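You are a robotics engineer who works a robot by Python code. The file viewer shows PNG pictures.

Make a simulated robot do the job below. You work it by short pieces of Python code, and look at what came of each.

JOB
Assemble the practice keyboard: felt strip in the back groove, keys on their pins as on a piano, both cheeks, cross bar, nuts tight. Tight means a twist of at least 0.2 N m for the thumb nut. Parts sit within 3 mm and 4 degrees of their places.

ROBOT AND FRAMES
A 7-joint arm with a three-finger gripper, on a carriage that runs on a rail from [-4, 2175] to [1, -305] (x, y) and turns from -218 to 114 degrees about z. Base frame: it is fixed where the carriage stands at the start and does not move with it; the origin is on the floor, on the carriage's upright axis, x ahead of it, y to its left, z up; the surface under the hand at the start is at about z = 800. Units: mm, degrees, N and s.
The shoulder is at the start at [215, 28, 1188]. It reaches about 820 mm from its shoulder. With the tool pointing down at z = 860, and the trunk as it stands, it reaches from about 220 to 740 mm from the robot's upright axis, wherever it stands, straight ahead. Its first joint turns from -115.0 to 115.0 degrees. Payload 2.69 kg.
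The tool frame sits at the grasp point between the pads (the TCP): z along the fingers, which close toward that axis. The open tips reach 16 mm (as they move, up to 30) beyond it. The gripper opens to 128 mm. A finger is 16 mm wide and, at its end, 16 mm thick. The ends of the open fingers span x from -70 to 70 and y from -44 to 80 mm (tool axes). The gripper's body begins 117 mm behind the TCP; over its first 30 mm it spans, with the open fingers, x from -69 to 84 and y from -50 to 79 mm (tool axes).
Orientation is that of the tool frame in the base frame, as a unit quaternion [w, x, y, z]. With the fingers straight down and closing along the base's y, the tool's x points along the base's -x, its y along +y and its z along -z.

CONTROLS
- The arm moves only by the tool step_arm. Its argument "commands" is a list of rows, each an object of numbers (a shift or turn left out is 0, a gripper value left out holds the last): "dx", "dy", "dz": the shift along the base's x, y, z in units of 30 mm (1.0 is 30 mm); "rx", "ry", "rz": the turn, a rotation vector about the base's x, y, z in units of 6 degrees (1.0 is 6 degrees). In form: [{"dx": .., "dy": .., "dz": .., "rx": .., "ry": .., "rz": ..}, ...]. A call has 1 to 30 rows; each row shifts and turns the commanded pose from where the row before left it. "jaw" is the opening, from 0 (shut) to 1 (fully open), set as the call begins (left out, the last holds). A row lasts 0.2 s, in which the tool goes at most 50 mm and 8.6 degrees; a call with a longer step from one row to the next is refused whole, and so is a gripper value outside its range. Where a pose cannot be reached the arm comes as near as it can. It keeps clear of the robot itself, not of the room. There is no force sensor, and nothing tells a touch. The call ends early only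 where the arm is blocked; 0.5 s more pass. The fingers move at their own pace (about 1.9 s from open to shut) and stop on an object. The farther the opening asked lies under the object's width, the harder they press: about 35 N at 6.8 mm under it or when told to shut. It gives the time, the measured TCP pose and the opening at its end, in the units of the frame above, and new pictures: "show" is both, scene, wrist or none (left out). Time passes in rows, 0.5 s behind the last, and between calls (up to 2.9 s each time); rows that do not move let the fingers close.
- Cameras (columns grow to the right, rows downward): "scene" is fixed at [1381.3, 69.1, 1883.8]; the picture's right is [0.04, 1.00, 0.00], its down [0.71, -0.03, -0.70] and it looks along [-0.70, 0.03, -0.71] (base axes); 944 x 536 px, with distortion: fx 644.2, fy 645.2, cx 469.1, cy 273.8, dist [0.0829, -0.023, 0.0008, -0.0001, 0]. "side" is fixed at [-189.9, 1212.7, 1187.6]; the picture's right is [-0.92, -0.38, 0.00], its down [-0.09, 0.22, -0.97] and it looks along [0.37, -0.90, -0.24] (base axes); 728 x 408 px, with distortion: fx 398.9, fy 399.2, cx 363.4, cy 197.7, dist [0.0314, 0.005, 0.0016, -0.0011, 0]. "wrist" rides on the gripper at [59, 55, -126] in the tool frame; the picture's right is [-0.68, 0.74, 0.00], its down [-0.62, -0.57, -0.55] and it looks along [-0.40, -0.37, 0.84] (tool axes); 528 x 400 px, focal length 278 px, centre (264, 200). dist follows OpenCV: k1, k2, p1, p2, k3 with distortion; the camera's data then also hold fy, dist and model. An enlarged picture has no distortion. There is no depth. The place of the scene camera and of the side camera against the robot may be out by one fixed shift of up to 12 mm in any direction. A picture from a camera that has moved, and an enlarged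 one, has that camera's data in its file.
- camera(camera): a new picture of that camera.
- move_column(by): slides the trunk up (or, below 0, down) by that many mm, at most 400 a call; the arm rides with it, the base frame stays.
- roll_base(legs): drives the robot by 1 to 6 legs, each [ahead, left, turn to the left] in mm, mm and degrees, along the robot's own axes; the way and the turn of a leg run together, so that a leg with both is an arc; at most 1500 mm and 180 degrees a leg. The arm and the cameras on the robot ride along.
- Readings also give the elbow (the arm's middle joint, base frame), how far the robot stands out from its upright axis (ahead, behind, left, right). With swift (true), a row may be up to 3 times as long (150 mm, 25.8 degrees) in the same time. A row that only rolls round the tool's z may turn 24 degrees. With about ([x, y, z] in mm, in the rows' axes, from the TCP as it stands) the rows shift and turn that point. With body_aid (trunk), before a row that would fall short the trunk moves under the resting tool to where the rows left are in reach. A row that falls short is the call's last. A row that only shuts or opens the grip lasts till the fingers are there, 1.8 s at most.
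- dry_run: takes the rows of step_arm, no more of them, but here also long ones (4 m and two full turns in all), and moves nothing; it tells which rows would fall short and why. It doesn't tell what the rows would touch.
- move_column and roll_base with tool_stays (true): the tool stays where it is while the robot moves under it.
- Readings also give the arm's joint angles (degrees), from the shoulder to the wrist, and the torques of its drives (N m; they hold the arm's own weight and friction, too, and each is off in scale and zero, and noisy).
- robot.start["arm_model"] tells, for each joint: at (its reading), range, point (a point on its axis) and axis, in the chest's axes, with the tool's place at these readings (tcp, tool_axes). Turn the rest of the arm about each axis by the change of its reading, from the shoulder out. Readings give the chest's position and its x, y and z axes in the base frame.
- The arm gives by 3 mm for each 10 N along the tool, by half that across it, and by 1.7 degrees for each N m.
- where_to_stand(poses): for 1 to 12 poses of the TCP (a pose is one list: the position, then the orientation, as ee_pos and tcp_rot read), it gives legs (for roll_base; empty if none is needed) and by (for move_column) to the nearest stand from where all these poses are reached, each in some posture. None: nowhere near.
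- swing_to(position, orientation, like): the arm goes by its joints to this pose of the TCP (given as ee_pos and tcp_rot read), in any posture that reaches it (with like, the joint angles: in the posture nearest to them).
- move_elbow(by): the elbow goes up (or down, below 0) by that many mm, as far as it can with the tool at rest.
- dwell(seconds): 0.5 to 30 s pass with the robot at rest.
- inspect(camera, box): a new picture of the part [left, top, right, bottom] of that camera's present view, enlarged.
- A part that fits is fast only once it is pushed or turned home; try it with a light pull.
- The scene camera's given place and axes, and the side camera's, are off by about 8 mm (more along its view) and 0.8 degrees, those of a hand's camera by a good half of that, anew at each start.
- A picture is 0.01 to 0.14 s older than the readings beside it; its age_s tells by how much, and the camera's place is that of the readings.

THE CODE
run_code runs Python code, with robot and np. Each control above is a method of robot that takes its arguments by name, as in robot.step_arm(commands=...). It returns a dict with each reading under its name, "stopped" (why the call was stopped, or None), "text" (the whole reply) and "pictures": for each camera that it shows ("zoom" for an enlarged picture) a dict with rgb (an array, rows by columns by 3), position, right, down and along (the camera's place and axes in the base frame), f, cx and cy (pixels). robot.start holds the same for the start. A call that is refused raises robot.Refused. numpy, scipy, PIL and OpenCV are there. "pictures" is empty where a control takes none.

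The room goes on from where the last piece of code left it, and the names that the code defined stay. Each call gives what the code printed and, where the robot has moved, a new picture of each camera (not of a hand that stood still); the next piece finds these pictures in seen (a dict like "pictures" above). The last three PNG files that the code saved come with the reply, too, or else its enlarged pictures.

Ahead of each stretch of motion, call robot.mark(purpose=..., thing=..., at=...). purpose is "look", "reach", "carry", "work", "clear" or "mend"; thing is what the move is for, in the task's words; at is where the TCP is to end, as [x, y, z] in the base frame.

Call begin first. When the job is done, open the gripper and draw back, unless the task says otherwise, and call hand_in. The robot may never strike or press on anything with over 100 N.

Request:
begin()

```text
The code runs in /workdir/runs/start0.
time_s: 0.0
ee_pos: [564.2, 182.8, 1109.8]
tcp_rot: [0.0, 0.0, 1.0, 0.0]
grip_width: 127.9
joint angles: [-10.1, -13.8, 25.3, 89.0, -21.9, 77.7, 2.0]
joint torques: [-0.97, -0.4, -12.06, -5.24, -0.06, -0.02, -0.02]
elbow: [354.6, 90.7, 1453.8]
trunk travel left (down, up): [-825.0, 165.0]
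robot x, y, heading: [-2.2, 1.4, -0.0]
stands out: [643.0, 218.0, 2385.0, 515.0]
chest position: [-1.2, 0.5, 1206.8]
chest axes: [[1.0, 0.0, 0.0], [0.0, 1.0, 0.0], [0.0, 0.0, 1.0]]
at 0 s; pictures: scene, wrist, side
```

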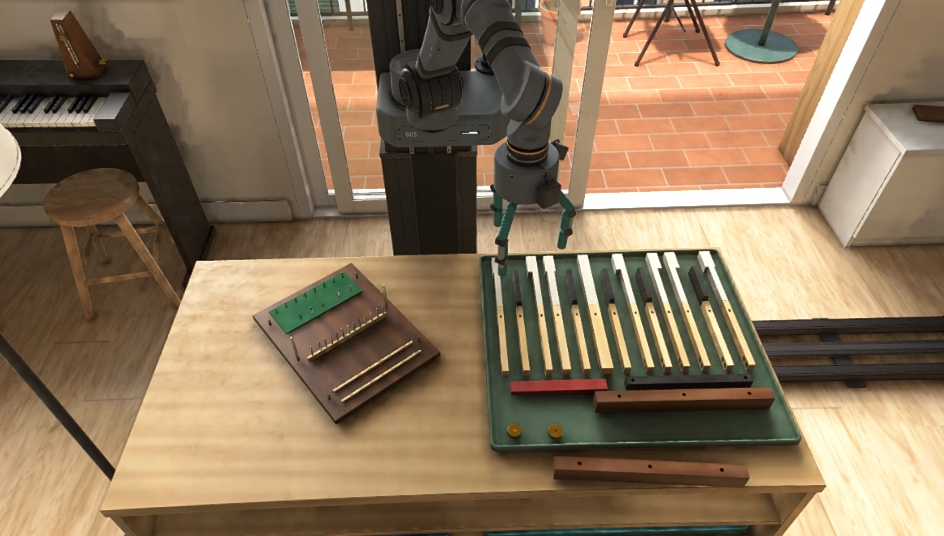

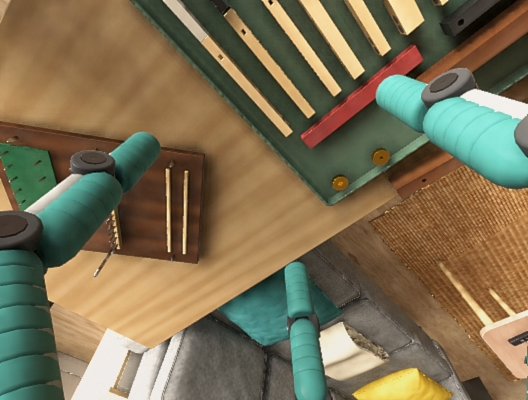

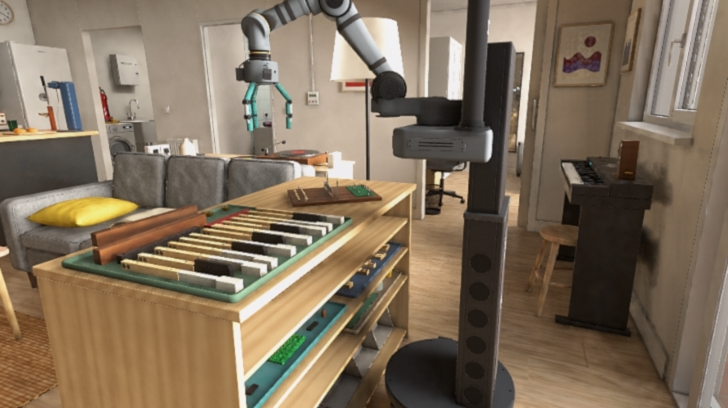

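```python
import numpy as np, cv2, json
from PIL import Image
print(robot.start.keys())
for k,v in robot.start.items():
    if k not in('pictures',): print(k, v)
for c,p in robot.start['pictures'].items():
    print(c,{k:v for k,v in p.items() if k!='rgb'})
r=robot.inspect(camera='scene',box=[240,250,460,430]); z=r['pictures']['zoom']; print({k:v for k,v in z.items() if k!='rgb'}, z['rgb'].shape)
Z1=z
r=robot.inspect(camera='scene',box=[470,240,810,490]); Z2=r['pictures']['zoom']
Image.fromarray(Z1['rgb']).save('z1.png');Image.fromarray(Z2['rgb']).save('z2.png')
```

```text
dict_keys(['stopped', 'text', 'time_s', 'ee_pos', 'tcp_rot', 'grip_width', 'joint angles', 'joint torques', 'elbow', 'trunk travel left (down, up)', 'robot x, y, heading', 'stands out', 'chest position', 'chest axes', 'pictures', 'arm_model'])
stopped None
text time_s: 0.0
ee_pos: [564.2, 182.8, 1109.8]
tcp_rot: [0.0, 0.0, 1.0, 0.0]
grip_width: 127.9
joint angles: [-10.1, -13.8, 25.3, 89.0, -21.9, 77.7, 2.0]
joint torques: [-0.97, -0.4, -12.06, -5.24, -0.06, -0.02, -0.02]
elbow: [354.6, 90.7, 1453.8]
trunk travel left (down, up): [-825.0, 165.0]
robot x, y, heading: [-2.2, 1.4, -0.0]
stands out: [643.0, 218.0, 2385.0, 515.0]
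chest position: [-1.2, 0.5, 1206.8]
chest axes: [[1.0, 0.0, 0.0], [0.0, 1.0, 0.0], [0.0, 0.0, 1.0]]
time_s 0.0
ee_pos [564.2, 182.8, 1109.8]
tcp_rot [0.0, 0.0, 1.0, 0.0]
grip_width 127.9
joint angles [-10.1, -13.8, 25.3, 89.0, -21.9, 77.7, 2.0]
joint torques [-0.97, -0.4, -12.06, -5.24, -0.06, -0.02, -0.02]
elbow [354.6, 90.7, 1453.8]
trunk travel left (down, up) [-825.0, 165.0]
robot x, y, heading [-2.2, 1.4, -0.0]
stands out [643.0, 218.0, 2385.0, 515.0]
chest position [-1.2, 0.5, 1206.8]
chest axes [[1.0, 0.0, 0.0], [0.0, 1.0, 0.0], [0.0, 0.0, 1.0]]
arm_model {'at': [-10.09, -13.85, 25.27, 88.96, -21.93, 77.66, 2.01], 'range': [[-112.0, 112.0], [-135.0, 135.0], [-18.0, 155.0], [2.0, 147.0], [-164.0, 164.0], [-164.0, 164.0], [-172.0, 172.0]], 'point': [[60.0, 0.0, -100.0], [214.6, 27.5, -20.0], [214.6, 27.5, 0.0], [355.7, 90.1, 244.7], [431.0, 123.6, 246.1], [563.1, 182.2, 181.1], [563.1, 182.2, 111.1]], 'axis': [[0.0, 0.0, -1.0], [0.0, 0.0, -1.0], [-0.4058, 0.914, 0.0], [-0.4058, 0.914, 0.0], [0.8334, 0.37, -0.4104], [-0.0304, 0.8654, -0.5002], [0.0, 0.0, -1.0]], 'slides': [False, False, False, False, False, False, False], 'tcp': [563.1, 182.2, -98.9], 'tool_axes': [[-1.0, 0.0, 0.0], [0.0, 1.0, 0.0], [0.0, 0.0, -1.0]]}
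scene {'position': array([1381.3,   69.1, 1883.8]), 'right': array([0.0394, 0.9992, 0.    ]), 'down': array([ 0.7123, -0.0281, -0.7013]), 'along': array([-0.7008,  0.0276, -0.7128]), 'f': 644.2, 'cx': 469.1, 'cy': 273.8, 'fy': 645.2, 'dist': array([ 0.0829, -0.023 ,  0.0008, -0.0001,  0.    ]), 'model': 'radial', 'age_s': 0.099}
wrist {'position': array([ 503.7,  237.3, 1234.5]), 'right': array([0.6774, 0.7356, 0.0013]), 'down': array([ 0.6147, -0.5669,  0.5486]), 'along': array([ 0.4042, -0.3708, -0.8361]), 'f': 278.2, 'cx': 264.0, 'cy': 200.0, 'age_s': 0.108}
side {'position': array([-189.9, 1212.7, 1187.6]), 'right': array([-0.9237, -0.3831,  0.    ]), 'down': array([-0.091 ,  0.2195, -0.9714]), 'along': array([ 0.3721, -0.8973, -0.2376]), 'f': 398.9, 'cx': 363.4, 'cy': 197.7, 'fy': 399.2, 'dist': array([ 0.0314,  0.005 ,  0.0016, -0.0011,  0.    ]), 'model': 'radial', 'age_s': 0.098}
{'position': array([1381.3,   69.1, 1883.8]), 'right': array([0.0394, 0.9992, 0.    ]), 'down': array([ 0.7123, -0.0281, -0.7013]), 'along': array([-0.7008,  0.0276, -0.7128]), 'f': 1929.4, 'cx': 825.1, 'cy': 71.2, 'age_s': 0.099} (536, 944, 3)
at 0 s; pictures: z1.png, z2.png
```

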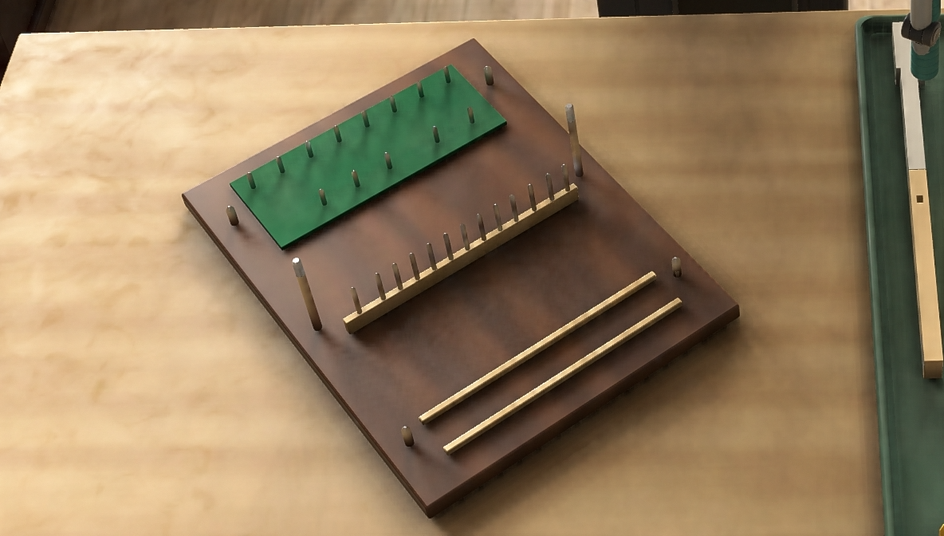

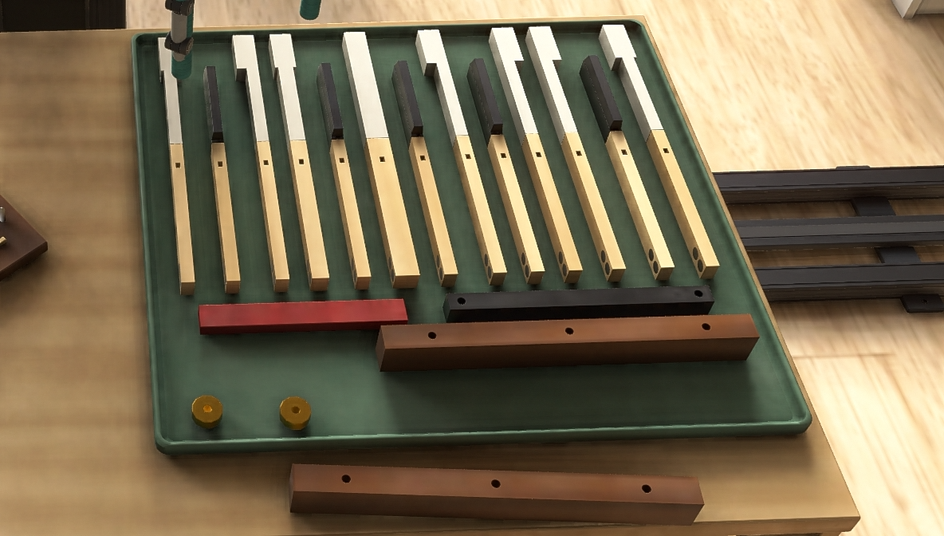

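```python
def zoom(cam,box,name=None):
    r=robot.inspect(camera=cam,box=box); z=r['pictures']['zoom']
    if name: Image.fromarray(z['rgb']).save(name)
    return z
Z3=zoom('scene',[480,245,620,325],'z3.png')
Z4=zoom('scene',[600,240,740,320],'z4.png')
Z5=zoom('side',[50,180,370,320],'z5.png')
for z in (Z3,Z4,Z5): print(z['f'],z['cx'],z['cy'],z['rgb'].shape)
```

```text
4327.0 -69.3 192.8 (536, 944, 3)
4340.2 -867.8 226.5 (536, 944, 3)
927.7 712.6 83.3 (409, 728, 3)
at 0 s; pictures: z3.png, z4.png, z5.png
```

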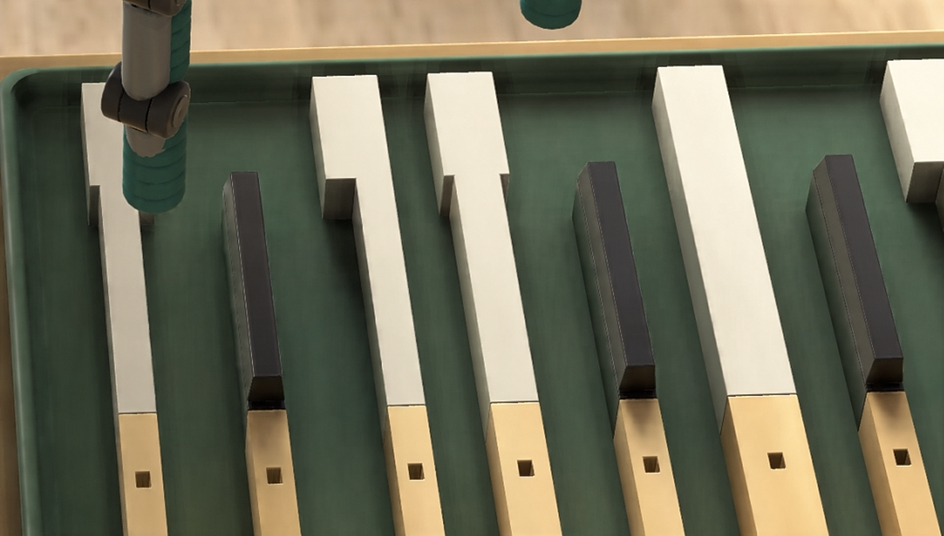

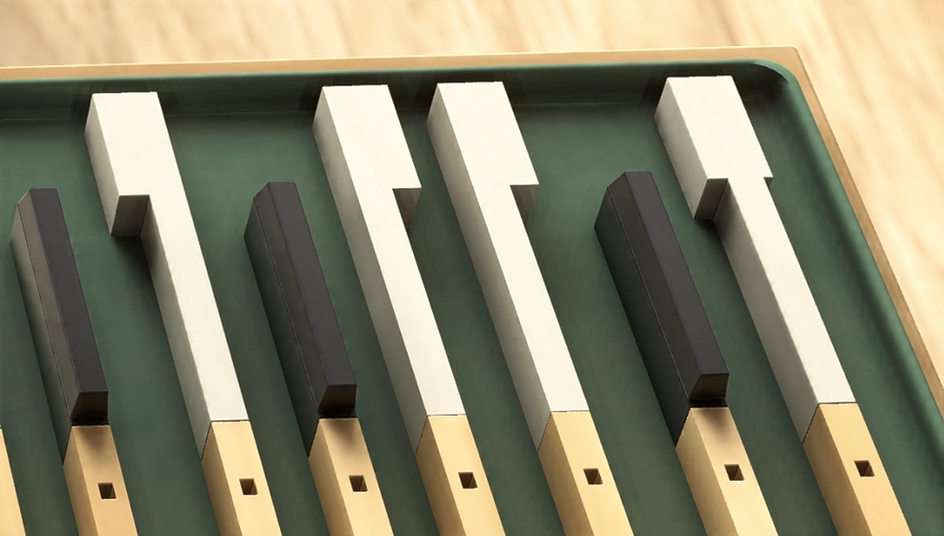

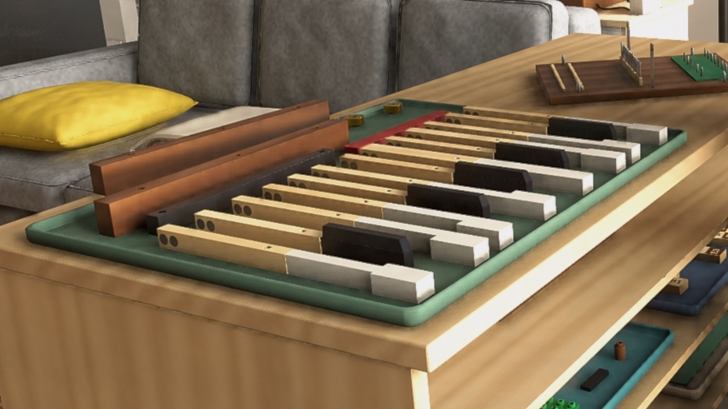

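```python
Z6=zoom('scene',[245,255,400,345],'z6.png')
Z7=zoom('scene',[285,330,445,425],'z7.png')
Z8=zoom('side',[280,165,400,225],'z8.png')
for z in (Z6,Z7,Z8): print(z['f'],z['cx'],z['cy'],z['rgb'].shape)
```

```text
3848.4 1340.9 112.2 (536, 944, 3)
3651.4 1057.8 -315.5 (536, 944, 3)
2423.8 505.3 220.9 (409, 728, 3)
at 0 s; pictures: z6.png, z7.png, z8.png
```

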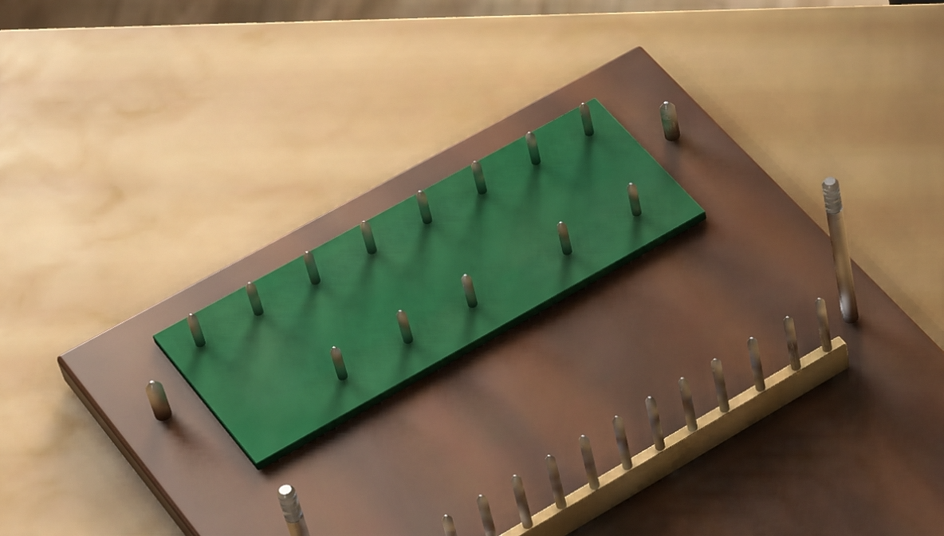

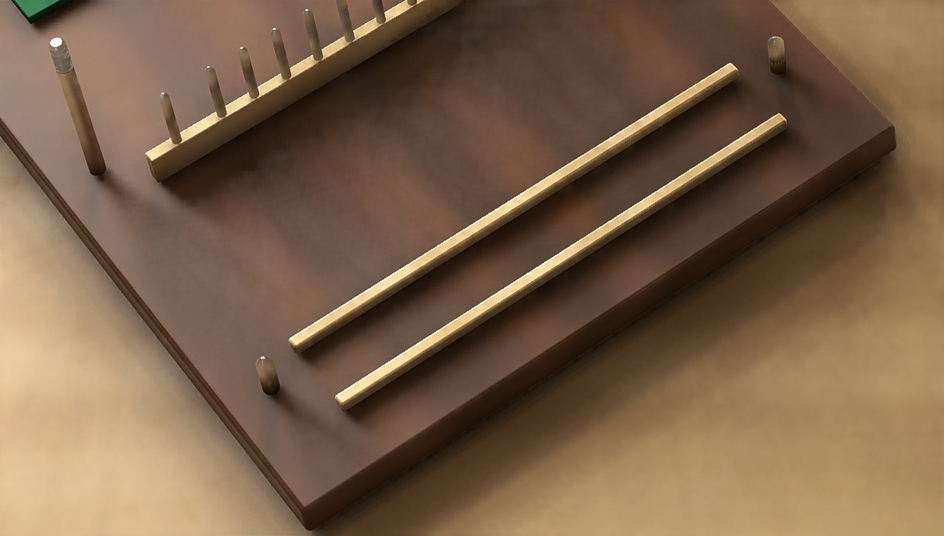

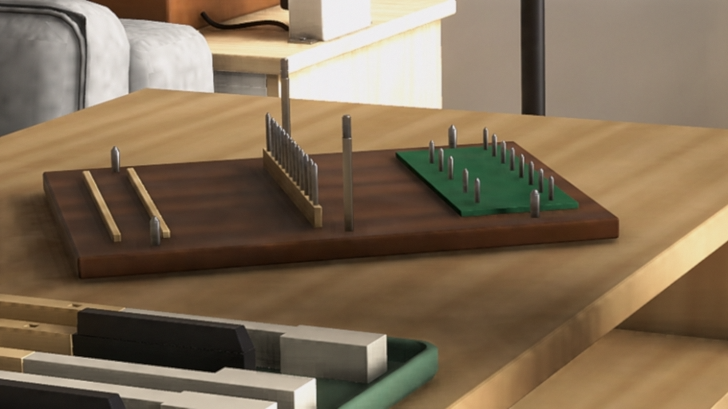

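```python
Z9=zoom('scene',[490,355,650,445],'z9.png')
Z10=zoom('scene',[610,350,790,430],'z10.png')
Z11=zoom('scene',[545,420,765,500],'z11.png')
for z in (Z9,Z10,Z11): print(z['f'],z['cx'],z['cy'],z['rgb'].shape)
```

```text
3831.3 -123.8 -476.4 (536, 944, 3)
3473.0 -753.2 -349.6 (536, 944, 3)
2827.1 -329.6 -535.9 (536, 944, 3)
at 0 s; pictures: z9.png, z10.png, z11.png
```

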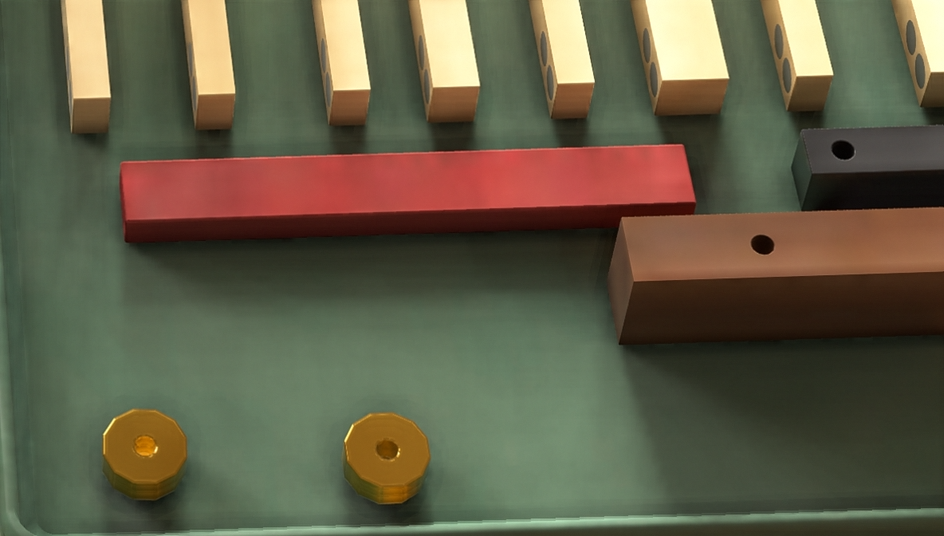

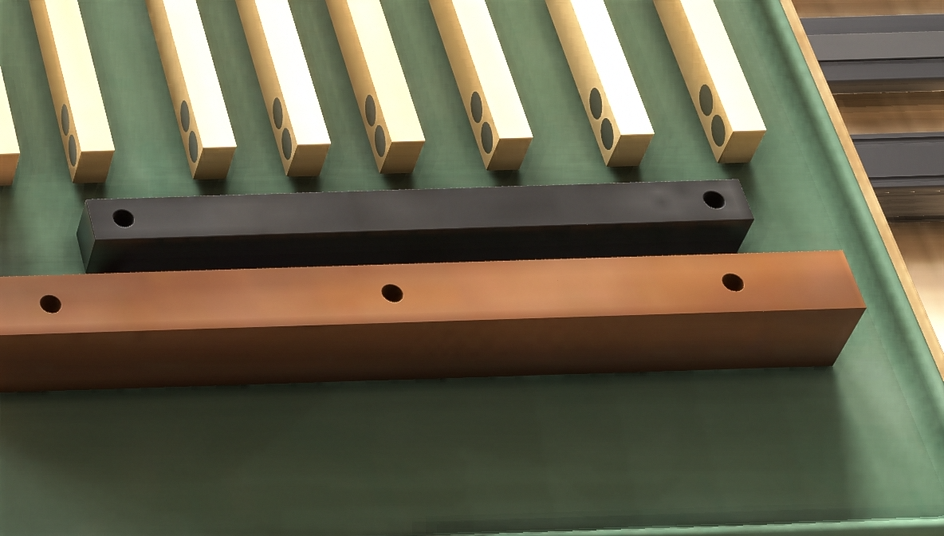

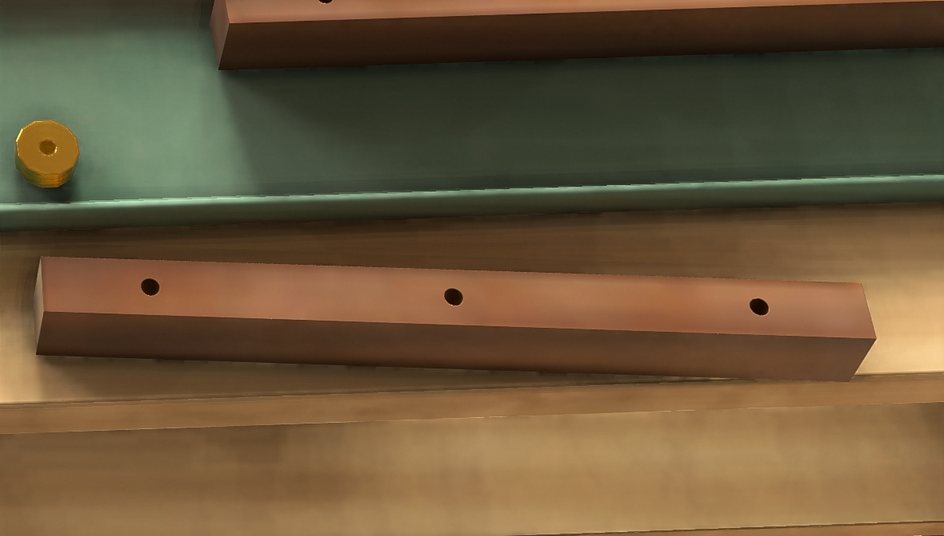

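```python
G1=zoom('scene',[470,170,600,280],'g1.png')
G2=zoom('side',[215,50,325,140],'g2.png')
G3=zoom('wrist',[0,0,528,400],'g3.png')
for z in (G1,G2,G3): print({k:v for k,v in z.items() if k!='rgb'},z['rgb'].shape)
lib='''
import numpy as np, cv2
from scipy.spatial.transform import Rotation as Rot
from PIL import Image
def camR(c):
    R=np.array([c['right'],c['down'],c['along']],float).T
    U,S,V=np.linalg.svd(R); return U@V
def norm_xy(c,uv):
    uv=np.atleast_2d(np.array(uv,float))
    if 'dist' in c and c['dist'] is not None:
        K=np.array([[c['f'],0,c['cx']],[0,c.get('fy',c['f']),c['cy']],[0,0,1]])
        return cv2.undistortPoints(uv[:,None,:],K,np.array(c['dist']))[:,0,:]
    return (uv-[c['cx'],c['cy']])/c['f']
def ray(c,uv):
    n=norm_xy(c,uv); d=np.c_[n,np.ones(len(n))]@camR(c).T
    return d/np.linalg.norm(d,axis=1)[:,None]
def onz(c,uv,z):
    d=ray(c,uv); p=np.array(c['position'],float)
    return (p+d*((z-p[2])/d[:,2])[:,None]).squeeze()
def proj(c,P):
    P=np.atleast_2d(np.array(P,float)); q=(P-c['position'])@camR(c)
    if 'dist' in c and c['dist'] is not None:
        K=np.array([[c['f'],0,c['cx']],[0,c.get('fy',c['f']),c['cy']],[0,0,1]])
        return cv2.projectPoints(q,np.zeros(3),np.zeros(3),K,np.array(c['dist']))[0][:,0,:].squeeze()
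    return (q[:,:2]/q[:,2:]*c['f']+[c['cx'],c['cy']]).squeeze()
def tri(obs):
    A=np.zeros((3,3));b=np.zeros(3)
    for c,uv in obs:
        d=ray(c,uv)[0];M=np.eye(3)-np.outer(d,d);A+=M;b+=M@np.array(c['position'])
    P=np.linalg.solve(A,b)
    return P,[float(np.linalg.norm(np.cross(P-c['position'],ray(c,uv)[0]))) for c,uv in obs]
def q2R(q): return Rot.from_quat([q[1],q[2],q[3],q[0]]).as_matrix()
def R2q(R):
    q=Rot.from_matrix(R).as_quat(); return [float(q[3]),float(q[0]),float(q[1]),float(q[2])]
'''
open('lib.py','w').write(lib); exec(lib)
np.set_printoptions(precision=2,suppress=True,linewidth=160)
# rough triangulation scene/side
for n,a,b in [('stud R top',(Z6,(830,181)),(Z8,(347,116))),('stud R base',(Z6,(850,318)),(Z8,(349,230))),('stud L top',(Z6,(287,490)),(Z8,(284,59))),
  ('dowel FR',(Z6,(667,102)),(Z8,(535,189))),('dowel FL',(Z6,(153,381)),(Z8,(452,125))),('dowel BR',(Z7,(775,37)),(Z8,(154,216))),('dowel BL',(Z7,(263,357)),(Z8,(115,146))),
  ('corner FR',(Z6,(640,47)),(Z8,(618,218))),('corner BR',(Z7,(894,127)),(Z8,(79,258))),('corner BR bot',(Z7,(896,148)),(Z8,(80,277))),('corner BL',(Z7,(305,507)),(Z8,(43,172)))]:
    print(n,*tri([a,b]))
```

```text
{'position': array([1381.3,   69.1, 1883.8]), 'right': array([0.0394, 0.9992, 0.    ]), 'down': array([ 0.7123, -0.0281, -0.7013]), 'along': array([-0.7008,  0.0276, -0.7128]), 'f': 3146.6, 'cx': 151.0, 'cy': 505.4, 'age_s': 0.099} (536, 944, 3)
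{'position': array([-189.9, 1212.7, 1187.6]), 'right': array([-0.9237, -0.3831,  0.    ]), 'down': array([-0.091 ,  0.2195, -0.9714]), 'along': array([ 0.3721, -0.8973, -0.2376]), 'f': 1817.2, 'cx': 786.9, 'cy': 670.2, 'age_s': 0.098} (409, 728, 3)
{'position': array([ 503.7,  237.3, 1234.5]), 'right': array([0.6774, 0.7356, 0.0013]), 'down': array([ 0.6147, -0.5669,  0.5486]), 'along': array([ 0.4042, -0.3708, -0.8361]), 'f': 278.2, 'cx': 264.0, 'cy': 200.0, 'age_s': 0.108} (400, 528, 3)
stud R top [445.48 -72.98 903.27] [1.0832714218387824, 1.0832714218388528]
stud R base [445.84 -72.75 832.13] [0.35212687667880094, 0.35212687667881715]
stud L top [ 576.65 -242.62  901.86] [1.2072935289138669, 1.2072935289135134]
dowel FR [ 352.15 -144.22  851.28] [1.0382938476809105, 1.0382938476807742]
dowel FL [ 482.69 -313.86  849.82] [1.2630643354483866, 1.2630643354483866]
dowel BR [539.02  -0.41 848.33] [0.20123875222096876, 0.20123875222123183]
dowel BL [ 669.77 -170.81  846.96] [0.4282458012974162, 0.42824580129769374]
corner FR [ 303.59 -161.    833.49] [0.902745167065795, 0.9027451670657469]
corner BR [566.26  41.49 829.42] [0.6247074977292294, 0.6247074977292919]
corner BR bot [566.44  41.62 817.71] [1.0049460841120614, 1.004946084111987]
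corner BL [ 717.12 -154.39  828.34] [0.5949676189602254, 0.5949676189603015]
at 0 s; pictures: g1.png, g2.png, g3.png
```

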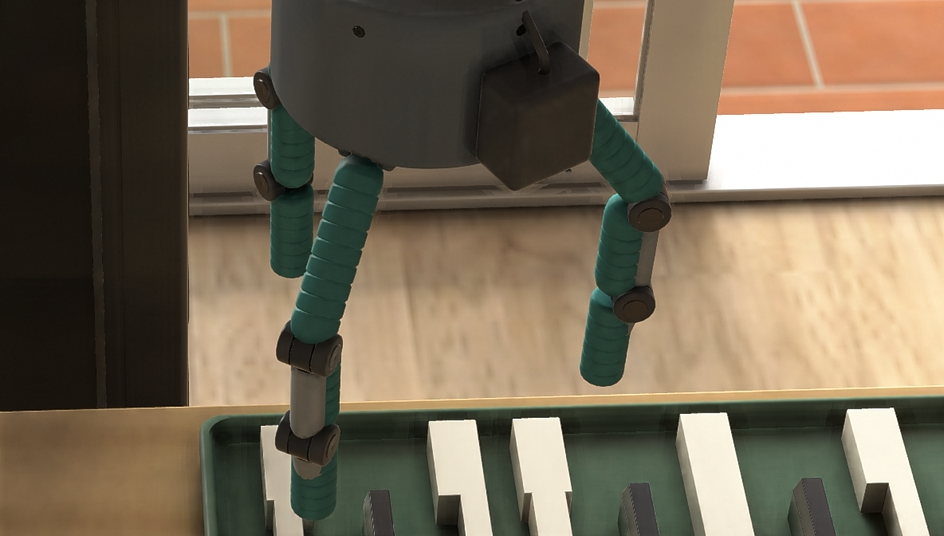

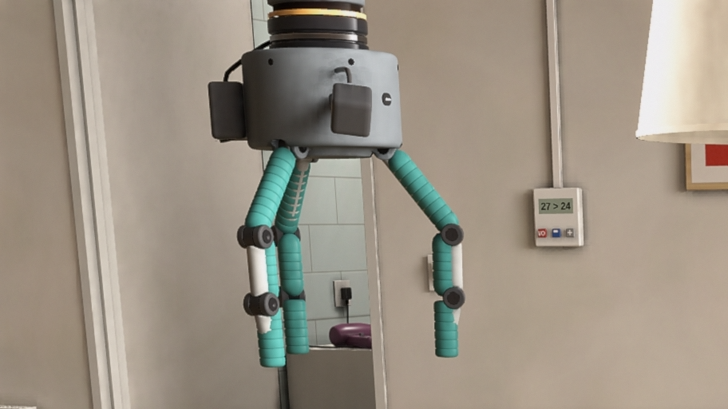

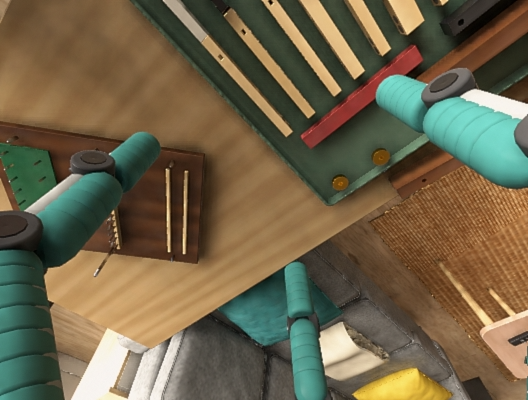

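```python
W1=zoom('wrist',[100,140,240,285],'w1.png')
W2=zoom('wrist',[270,90,430,210],'w2.png')
W3=zoom('wrist',[160,0,340,140],'w3.png')
for z in (W1,W2,W3): print({k:v for k,v in z.items() if k!='rgb'},z['rgb'].shape)
```

```text
{'position': array([ 503.7,  237.3, 1234.5]), 'right': array([0.68, 0.74, 0.  ]), 'down': array([ 0.61, -0.57,  0.55]), 'along': array([ 0.4 , -0.37, -0.84]), 'f': 767.4, 'cx': 523.3, 'cy': 165.5, 'age_s': 0.108} (400, 528, 3)
{'position': array([ 503.7,  237.3, 1234.5]), 'right': array([0.68, 0.74, 0.  ]), 'down': array([ 0.61, -0.57,  0.55]), 'along': array([ 0.4 , -0.37, -0.84]), 'f': 918.0, 'cx': -19.8, 'cy': 365.0, 'age_s': 0.108} (400, 528, 3)
{'position': array([ 503.7,  237.3, 1234.5]), 'right': array([0.68, 0.74, 0.  ]), 'down': array([ 0.61, -0.57,  0.55]), 'along': array([ 0.4 , -0.37, -0.84]), 'f': 794.8, 'cx': 304.0, 'cy': 571.4, 'age_s': 0.108} (400, 528, 3)
at 0 s; pictures: w1.png, w2.png, w3.png
```

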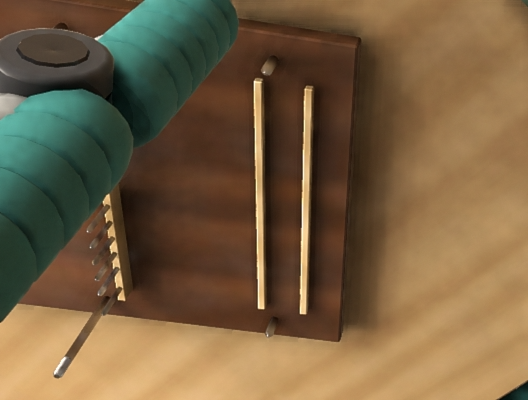

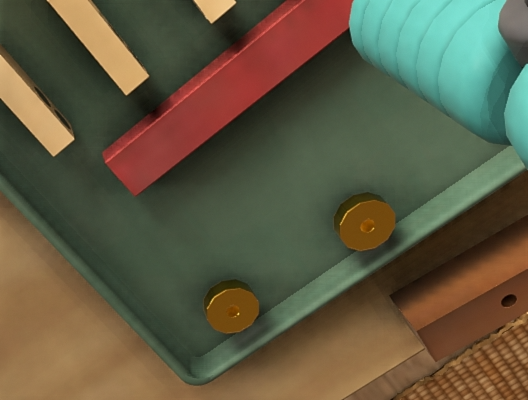

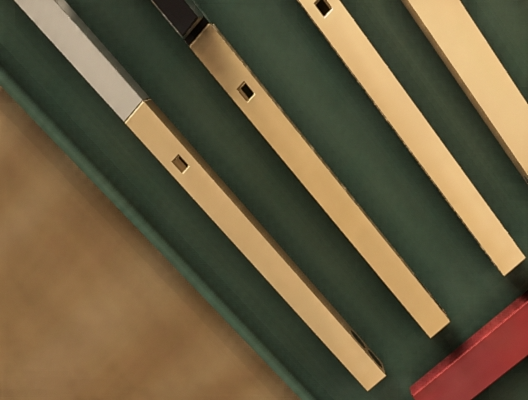

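```python
lib2='''
import pickle, os
SZ={'scene':(944,536),'side':(728,408),'wrist':(528,400)}
def mosaic(cam,box=None,s=6.0):
    W,H=SZ[cam]
    if box is None: box=[0,0,W,H]
    tw,th=W/s,H/s
    ov=0.9 if cam!='wrist' else 0.97
    nx=max(1,int(np.ceil((box[2]-box[0]-tw)/(tw*ov)))+1); ny=max(1,int(np.ceil((box[3]-box[1]-th)/(th*ov)))+1)
    xs=np.linspace(box[0],box[2]-tw,nx) if nx>1 else [min(max(0,(box[0]+box[2]-tw)/2),W-tw)]
    ys=np.linspace(box[1],box[3]-th,ny) if ny>1 else [min(max(0,(box[1]+box[3]-th)/2),H-th)]
    tiles=[]
    for y in ys:
        for x in xs:
            b=[int(round(x)),int(round(y)),int(round(x+tw)),int(round(y+th))]
            r=robot.inspect(camera=cam,box=b); tiles.append(r['pictures']['zoom'])
    f=float(np.round(np.median([t['f'] for t in tiles])))
    ext=np.array([[-t['cx']/t['f'],-t['cy']/t['f'],(t['rgb'].shape[1]-t['cx'])/t['f'],(t['rgb'].shape[0]-t['cy'])/t['f']] for t in tiles])
    x0,y0=ext[:,0].min(),ext[:,1].min(); x1,y1=ext[:,2].max(),ext[:,3].max()
    cx,cy=float(np.round(-x0*f)),float(np.round(-y0*f)); Wo,Ho=int((x1-x0)*f),int((y1-y0)*f)
    acc=np.zeros((Ho,Wo,3),np.float32); wt=np.zeros((Ho,Wo),np.float32)
    for t in tiles:
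        k=f/t['f']; h,w=t['rgb'].shape[:2]
        # output uses pixel-index coords (centre of pixel i is i); tiles use continuous coords
        M=np.array([[k,0,cx+k*(0.5-t['cx'])],[0,k,cy+k*(0.5-t['cy'])]])
        xa=max(0,int(M[0,2])-1); ya=max(0,int(M[1,2])-1); xb=min(Wo,int(M[0,2]+k*w)+2); yb=min(Ho,int(M[1,2]+k*h)+2)
        M[0,2]-=xa; M[1,2]-=ya
        m=np.minimum.outer(np.minimum(np.arange(h),np.arange(h)[::-1]),np.minimum(np.arange(w),np.arange(w)[::-1])).astype(np.float32).clip(0,12)+0.01
        wi=cv2.warpAffine(m,M,(xb-xa,yb-ya)); im=cv2.warpAffine(t['rgb'],M,(xb-xa,yb-ya),flags=cv2.INTER_CUBIC,borderMode=cv2.BORDER_REPLICATE)
        acc[ya:yb,xa:xb]+=im*wi[...,None]; wt[ya:yb,xa:xb]+=wi
    out=dict(tiles[0]); out.update(rgb=(acc/np.maximum(wt,1e-6)[...,None]).clip(0,255).astype(np.uint8),f=f,cx=cx,cy=cy,cam=cam)
    return out
def crop(c,box,name,k=1,grid=0,gamma=1.0,img=None):
    x0,y0,x1,y1=[int(v) for v in box]; src=c['rgb'] if img is None else img
    x0=max(0,x0);y0=max(0,y0)
    im=src[y0:y1,x0:x1]
    if gamma!=1: im=(255*(im/255.)**gamma).astype(np.uint8)
    im=cv2.resize(im,None,fx=k,fy=k,interpolation=cv2.INTER_CUBIC if k>=1 else cv2.INTER_AREA).copy()
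    if grid:
        for x in range((x0//grid+1)*grid,x1,grid):
            X=int((x-x0+.5)*k); cv2.line(im,(X,0),(X,8),(255,255,0),1); cv2.putText(im,str(x),(X-14,20),0,0.38,(255,255,0),1)
        for y in range((y0//grid+1)*grid,y1,grid):
            Y=int((y-y0+.5)*k); cv2.line(im,(0,Y),(8,Y),(255,255,0),1); cv2.putText(im,str(y),(10,Y+4),0,0.38,(255,255,0),1)
    if name: Image.fromarray(im).save(name)
    return im
'''
open('lib2.py','w').write(lib2); exec(lib2)
import time; t=time.time()
SB=mosaic('scene',[240,250,450,430]); print(time.time()-t, SB['rgb'].shape)
ST=mosaic('scene',[470,170,815,495]); print(time.time()-t, ST['rgb'].shape)
crop(SB,[0,0,1300,1100],'a.png',grid=100,gamma=0.8)
```

```text
10.305407762527466 (1080, 1270, 3)
30.52018928527832 (1950, 2056, 3)
at 0 s; pictures: a.png
```

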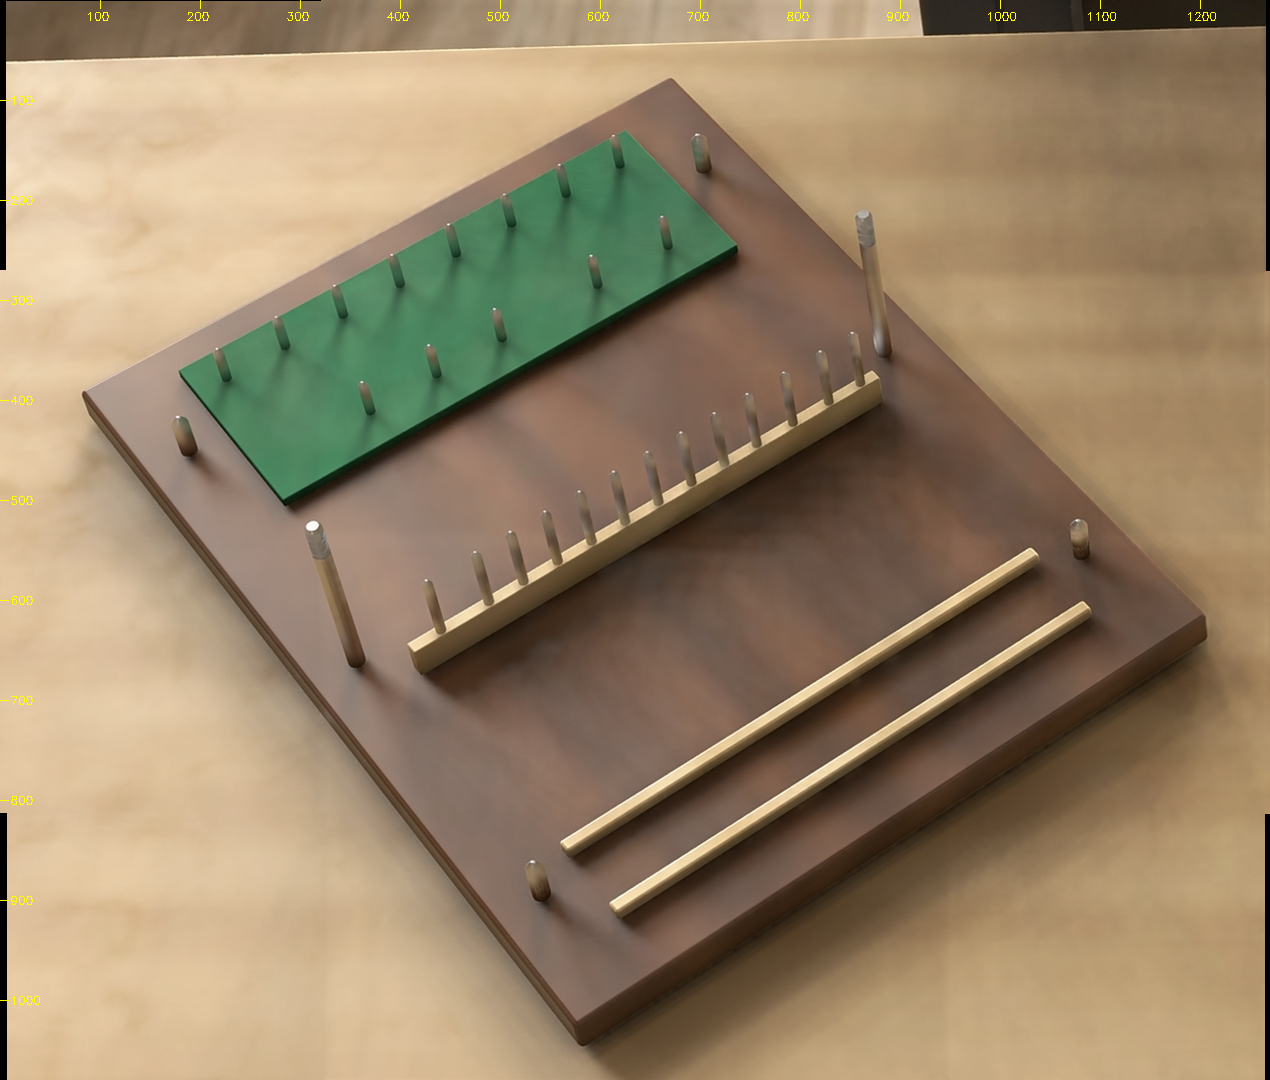

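```python
t=time.time()
DB=mosaic('side',[55,170,400,305]); print(time.time()-t, DB['rgb'].shape)
DG=mosaic('side',[205,60,326,136]); 
W0=mosaic('wrist',[0,0,528,290],s=4); print(time.time()-t, W0['rgb'].shape)
pickle.dump(dict(SB=SB,ST=ST,DB=DB,DG=DG,W0=W0),open('m0.pkl','wb'))
crop(DB,[1350,0,2100,300],'a.png',k=2,grid=50,gamma=0.8)
crop(DB,[0,150,1400,820],'b.png',k=1,grid=100,gamma=0.8)
crop(ST,[0,400,1100,1400],'c.png',k=1,grid=100,gamma=0.9)
```

```text
15.816869497299194 (810, 2050, 3)
33.26147723197937 (1160, 2112, 3)
at 0 s; pictures: a.png, b.png, c.png
```

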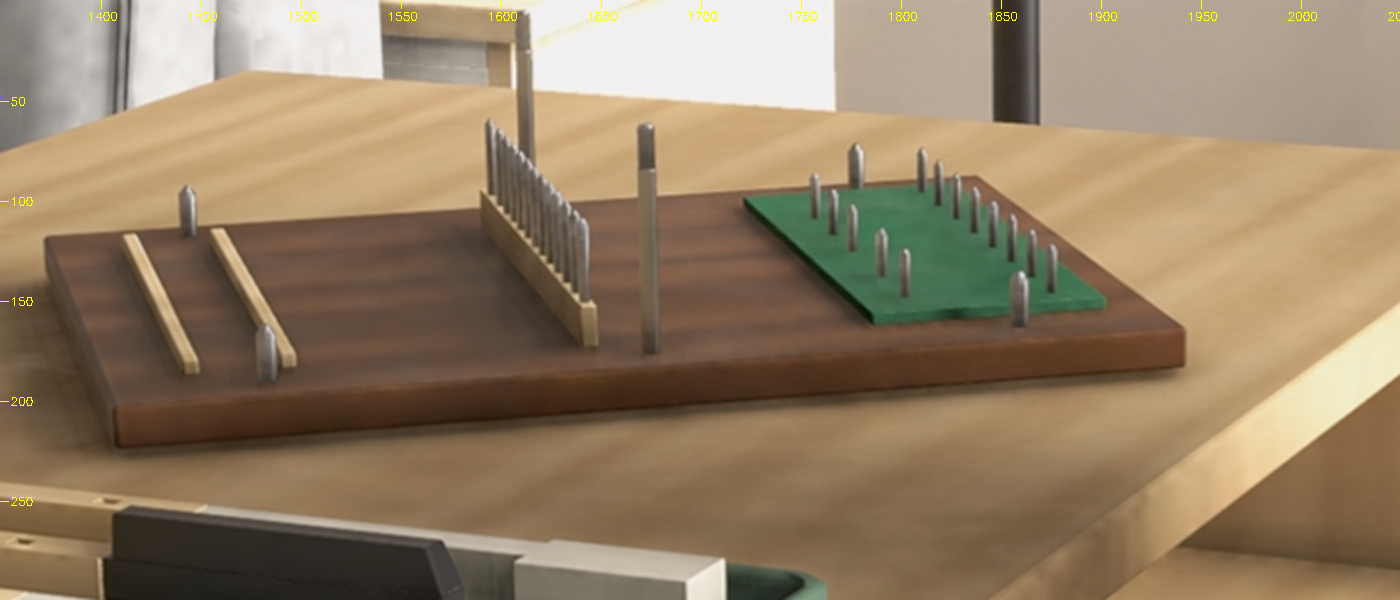

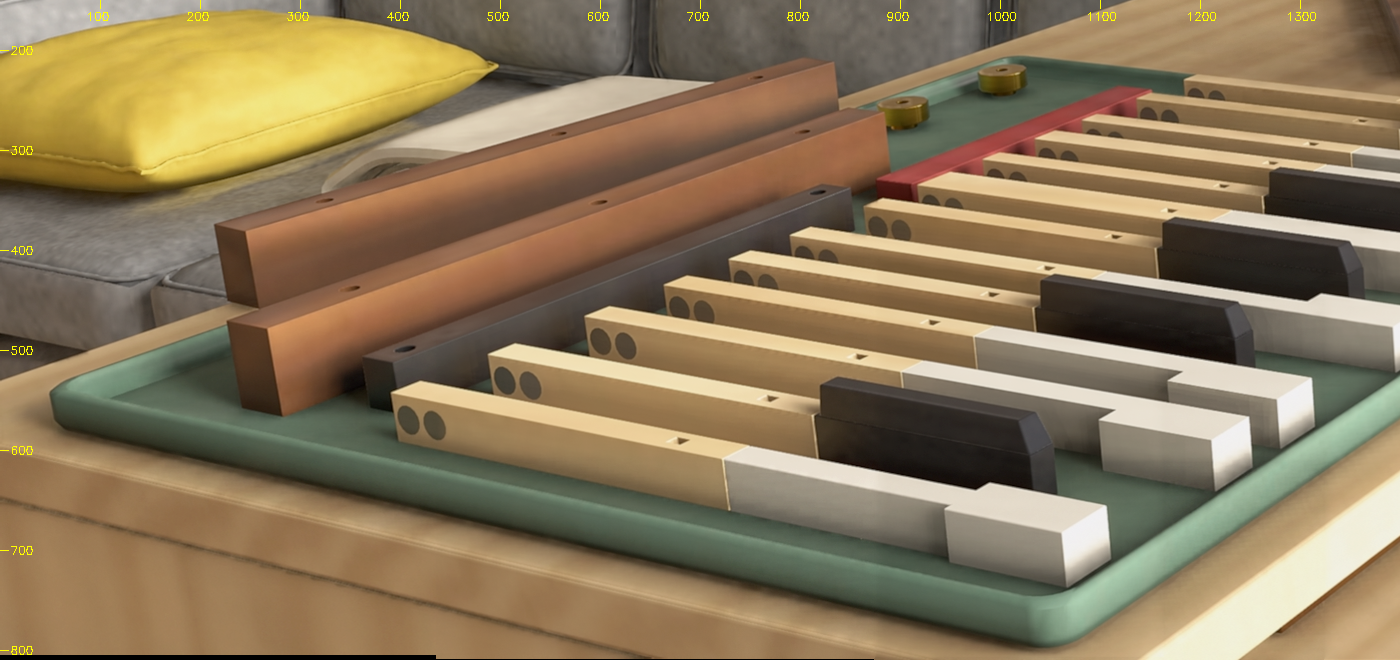

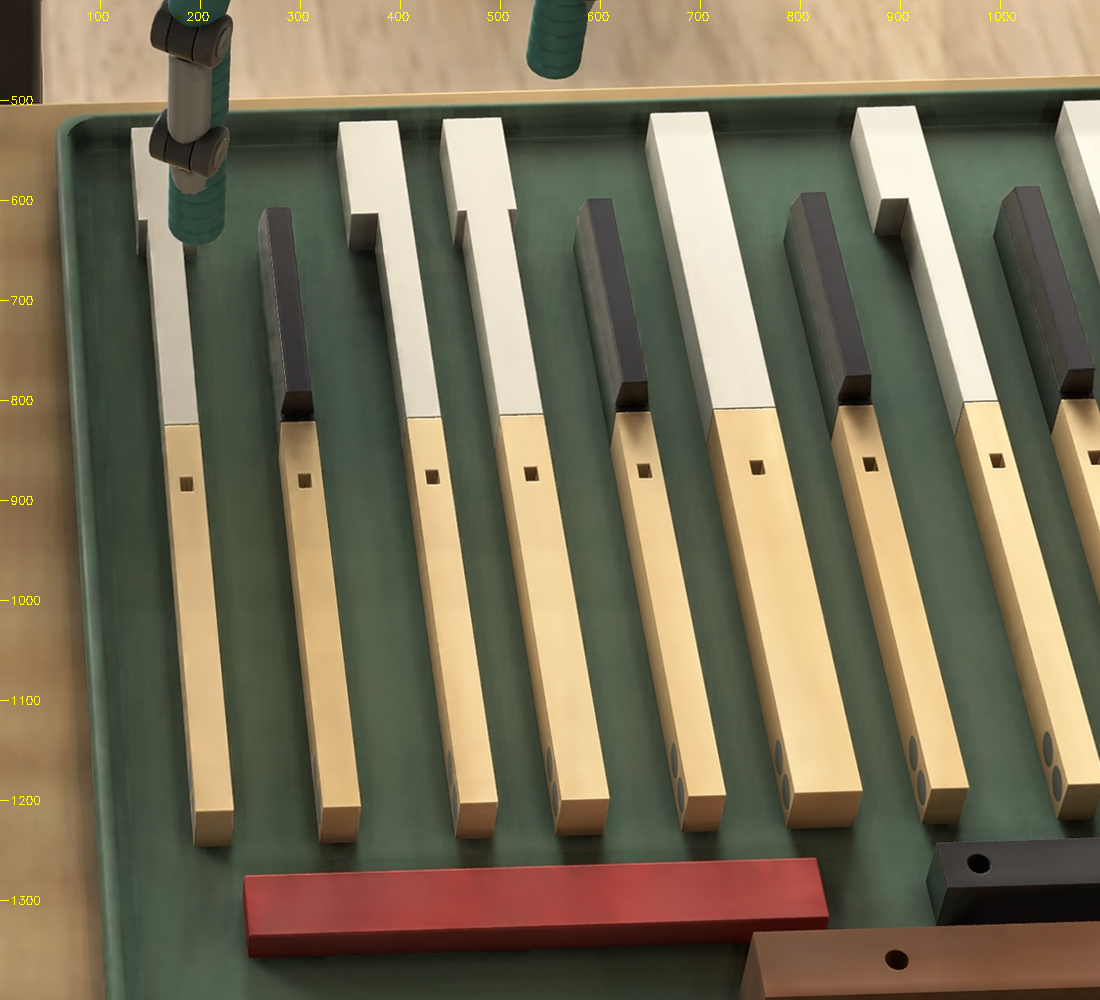

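```python
crop(ST,[900,400,2056,1400],'a.png',k=1,grid=100,gamma=0.9)
crop(ST,[0,1200,2056,1950],'b.png',k=0.75,grid=100,gamma=0.9)
crop(W0,[0,0,2112,1160],'c.png',k=0.7,grid=100,gamma=0.8)
```

```text
at 0 s; pictures: a.png, b.png, c.png
```

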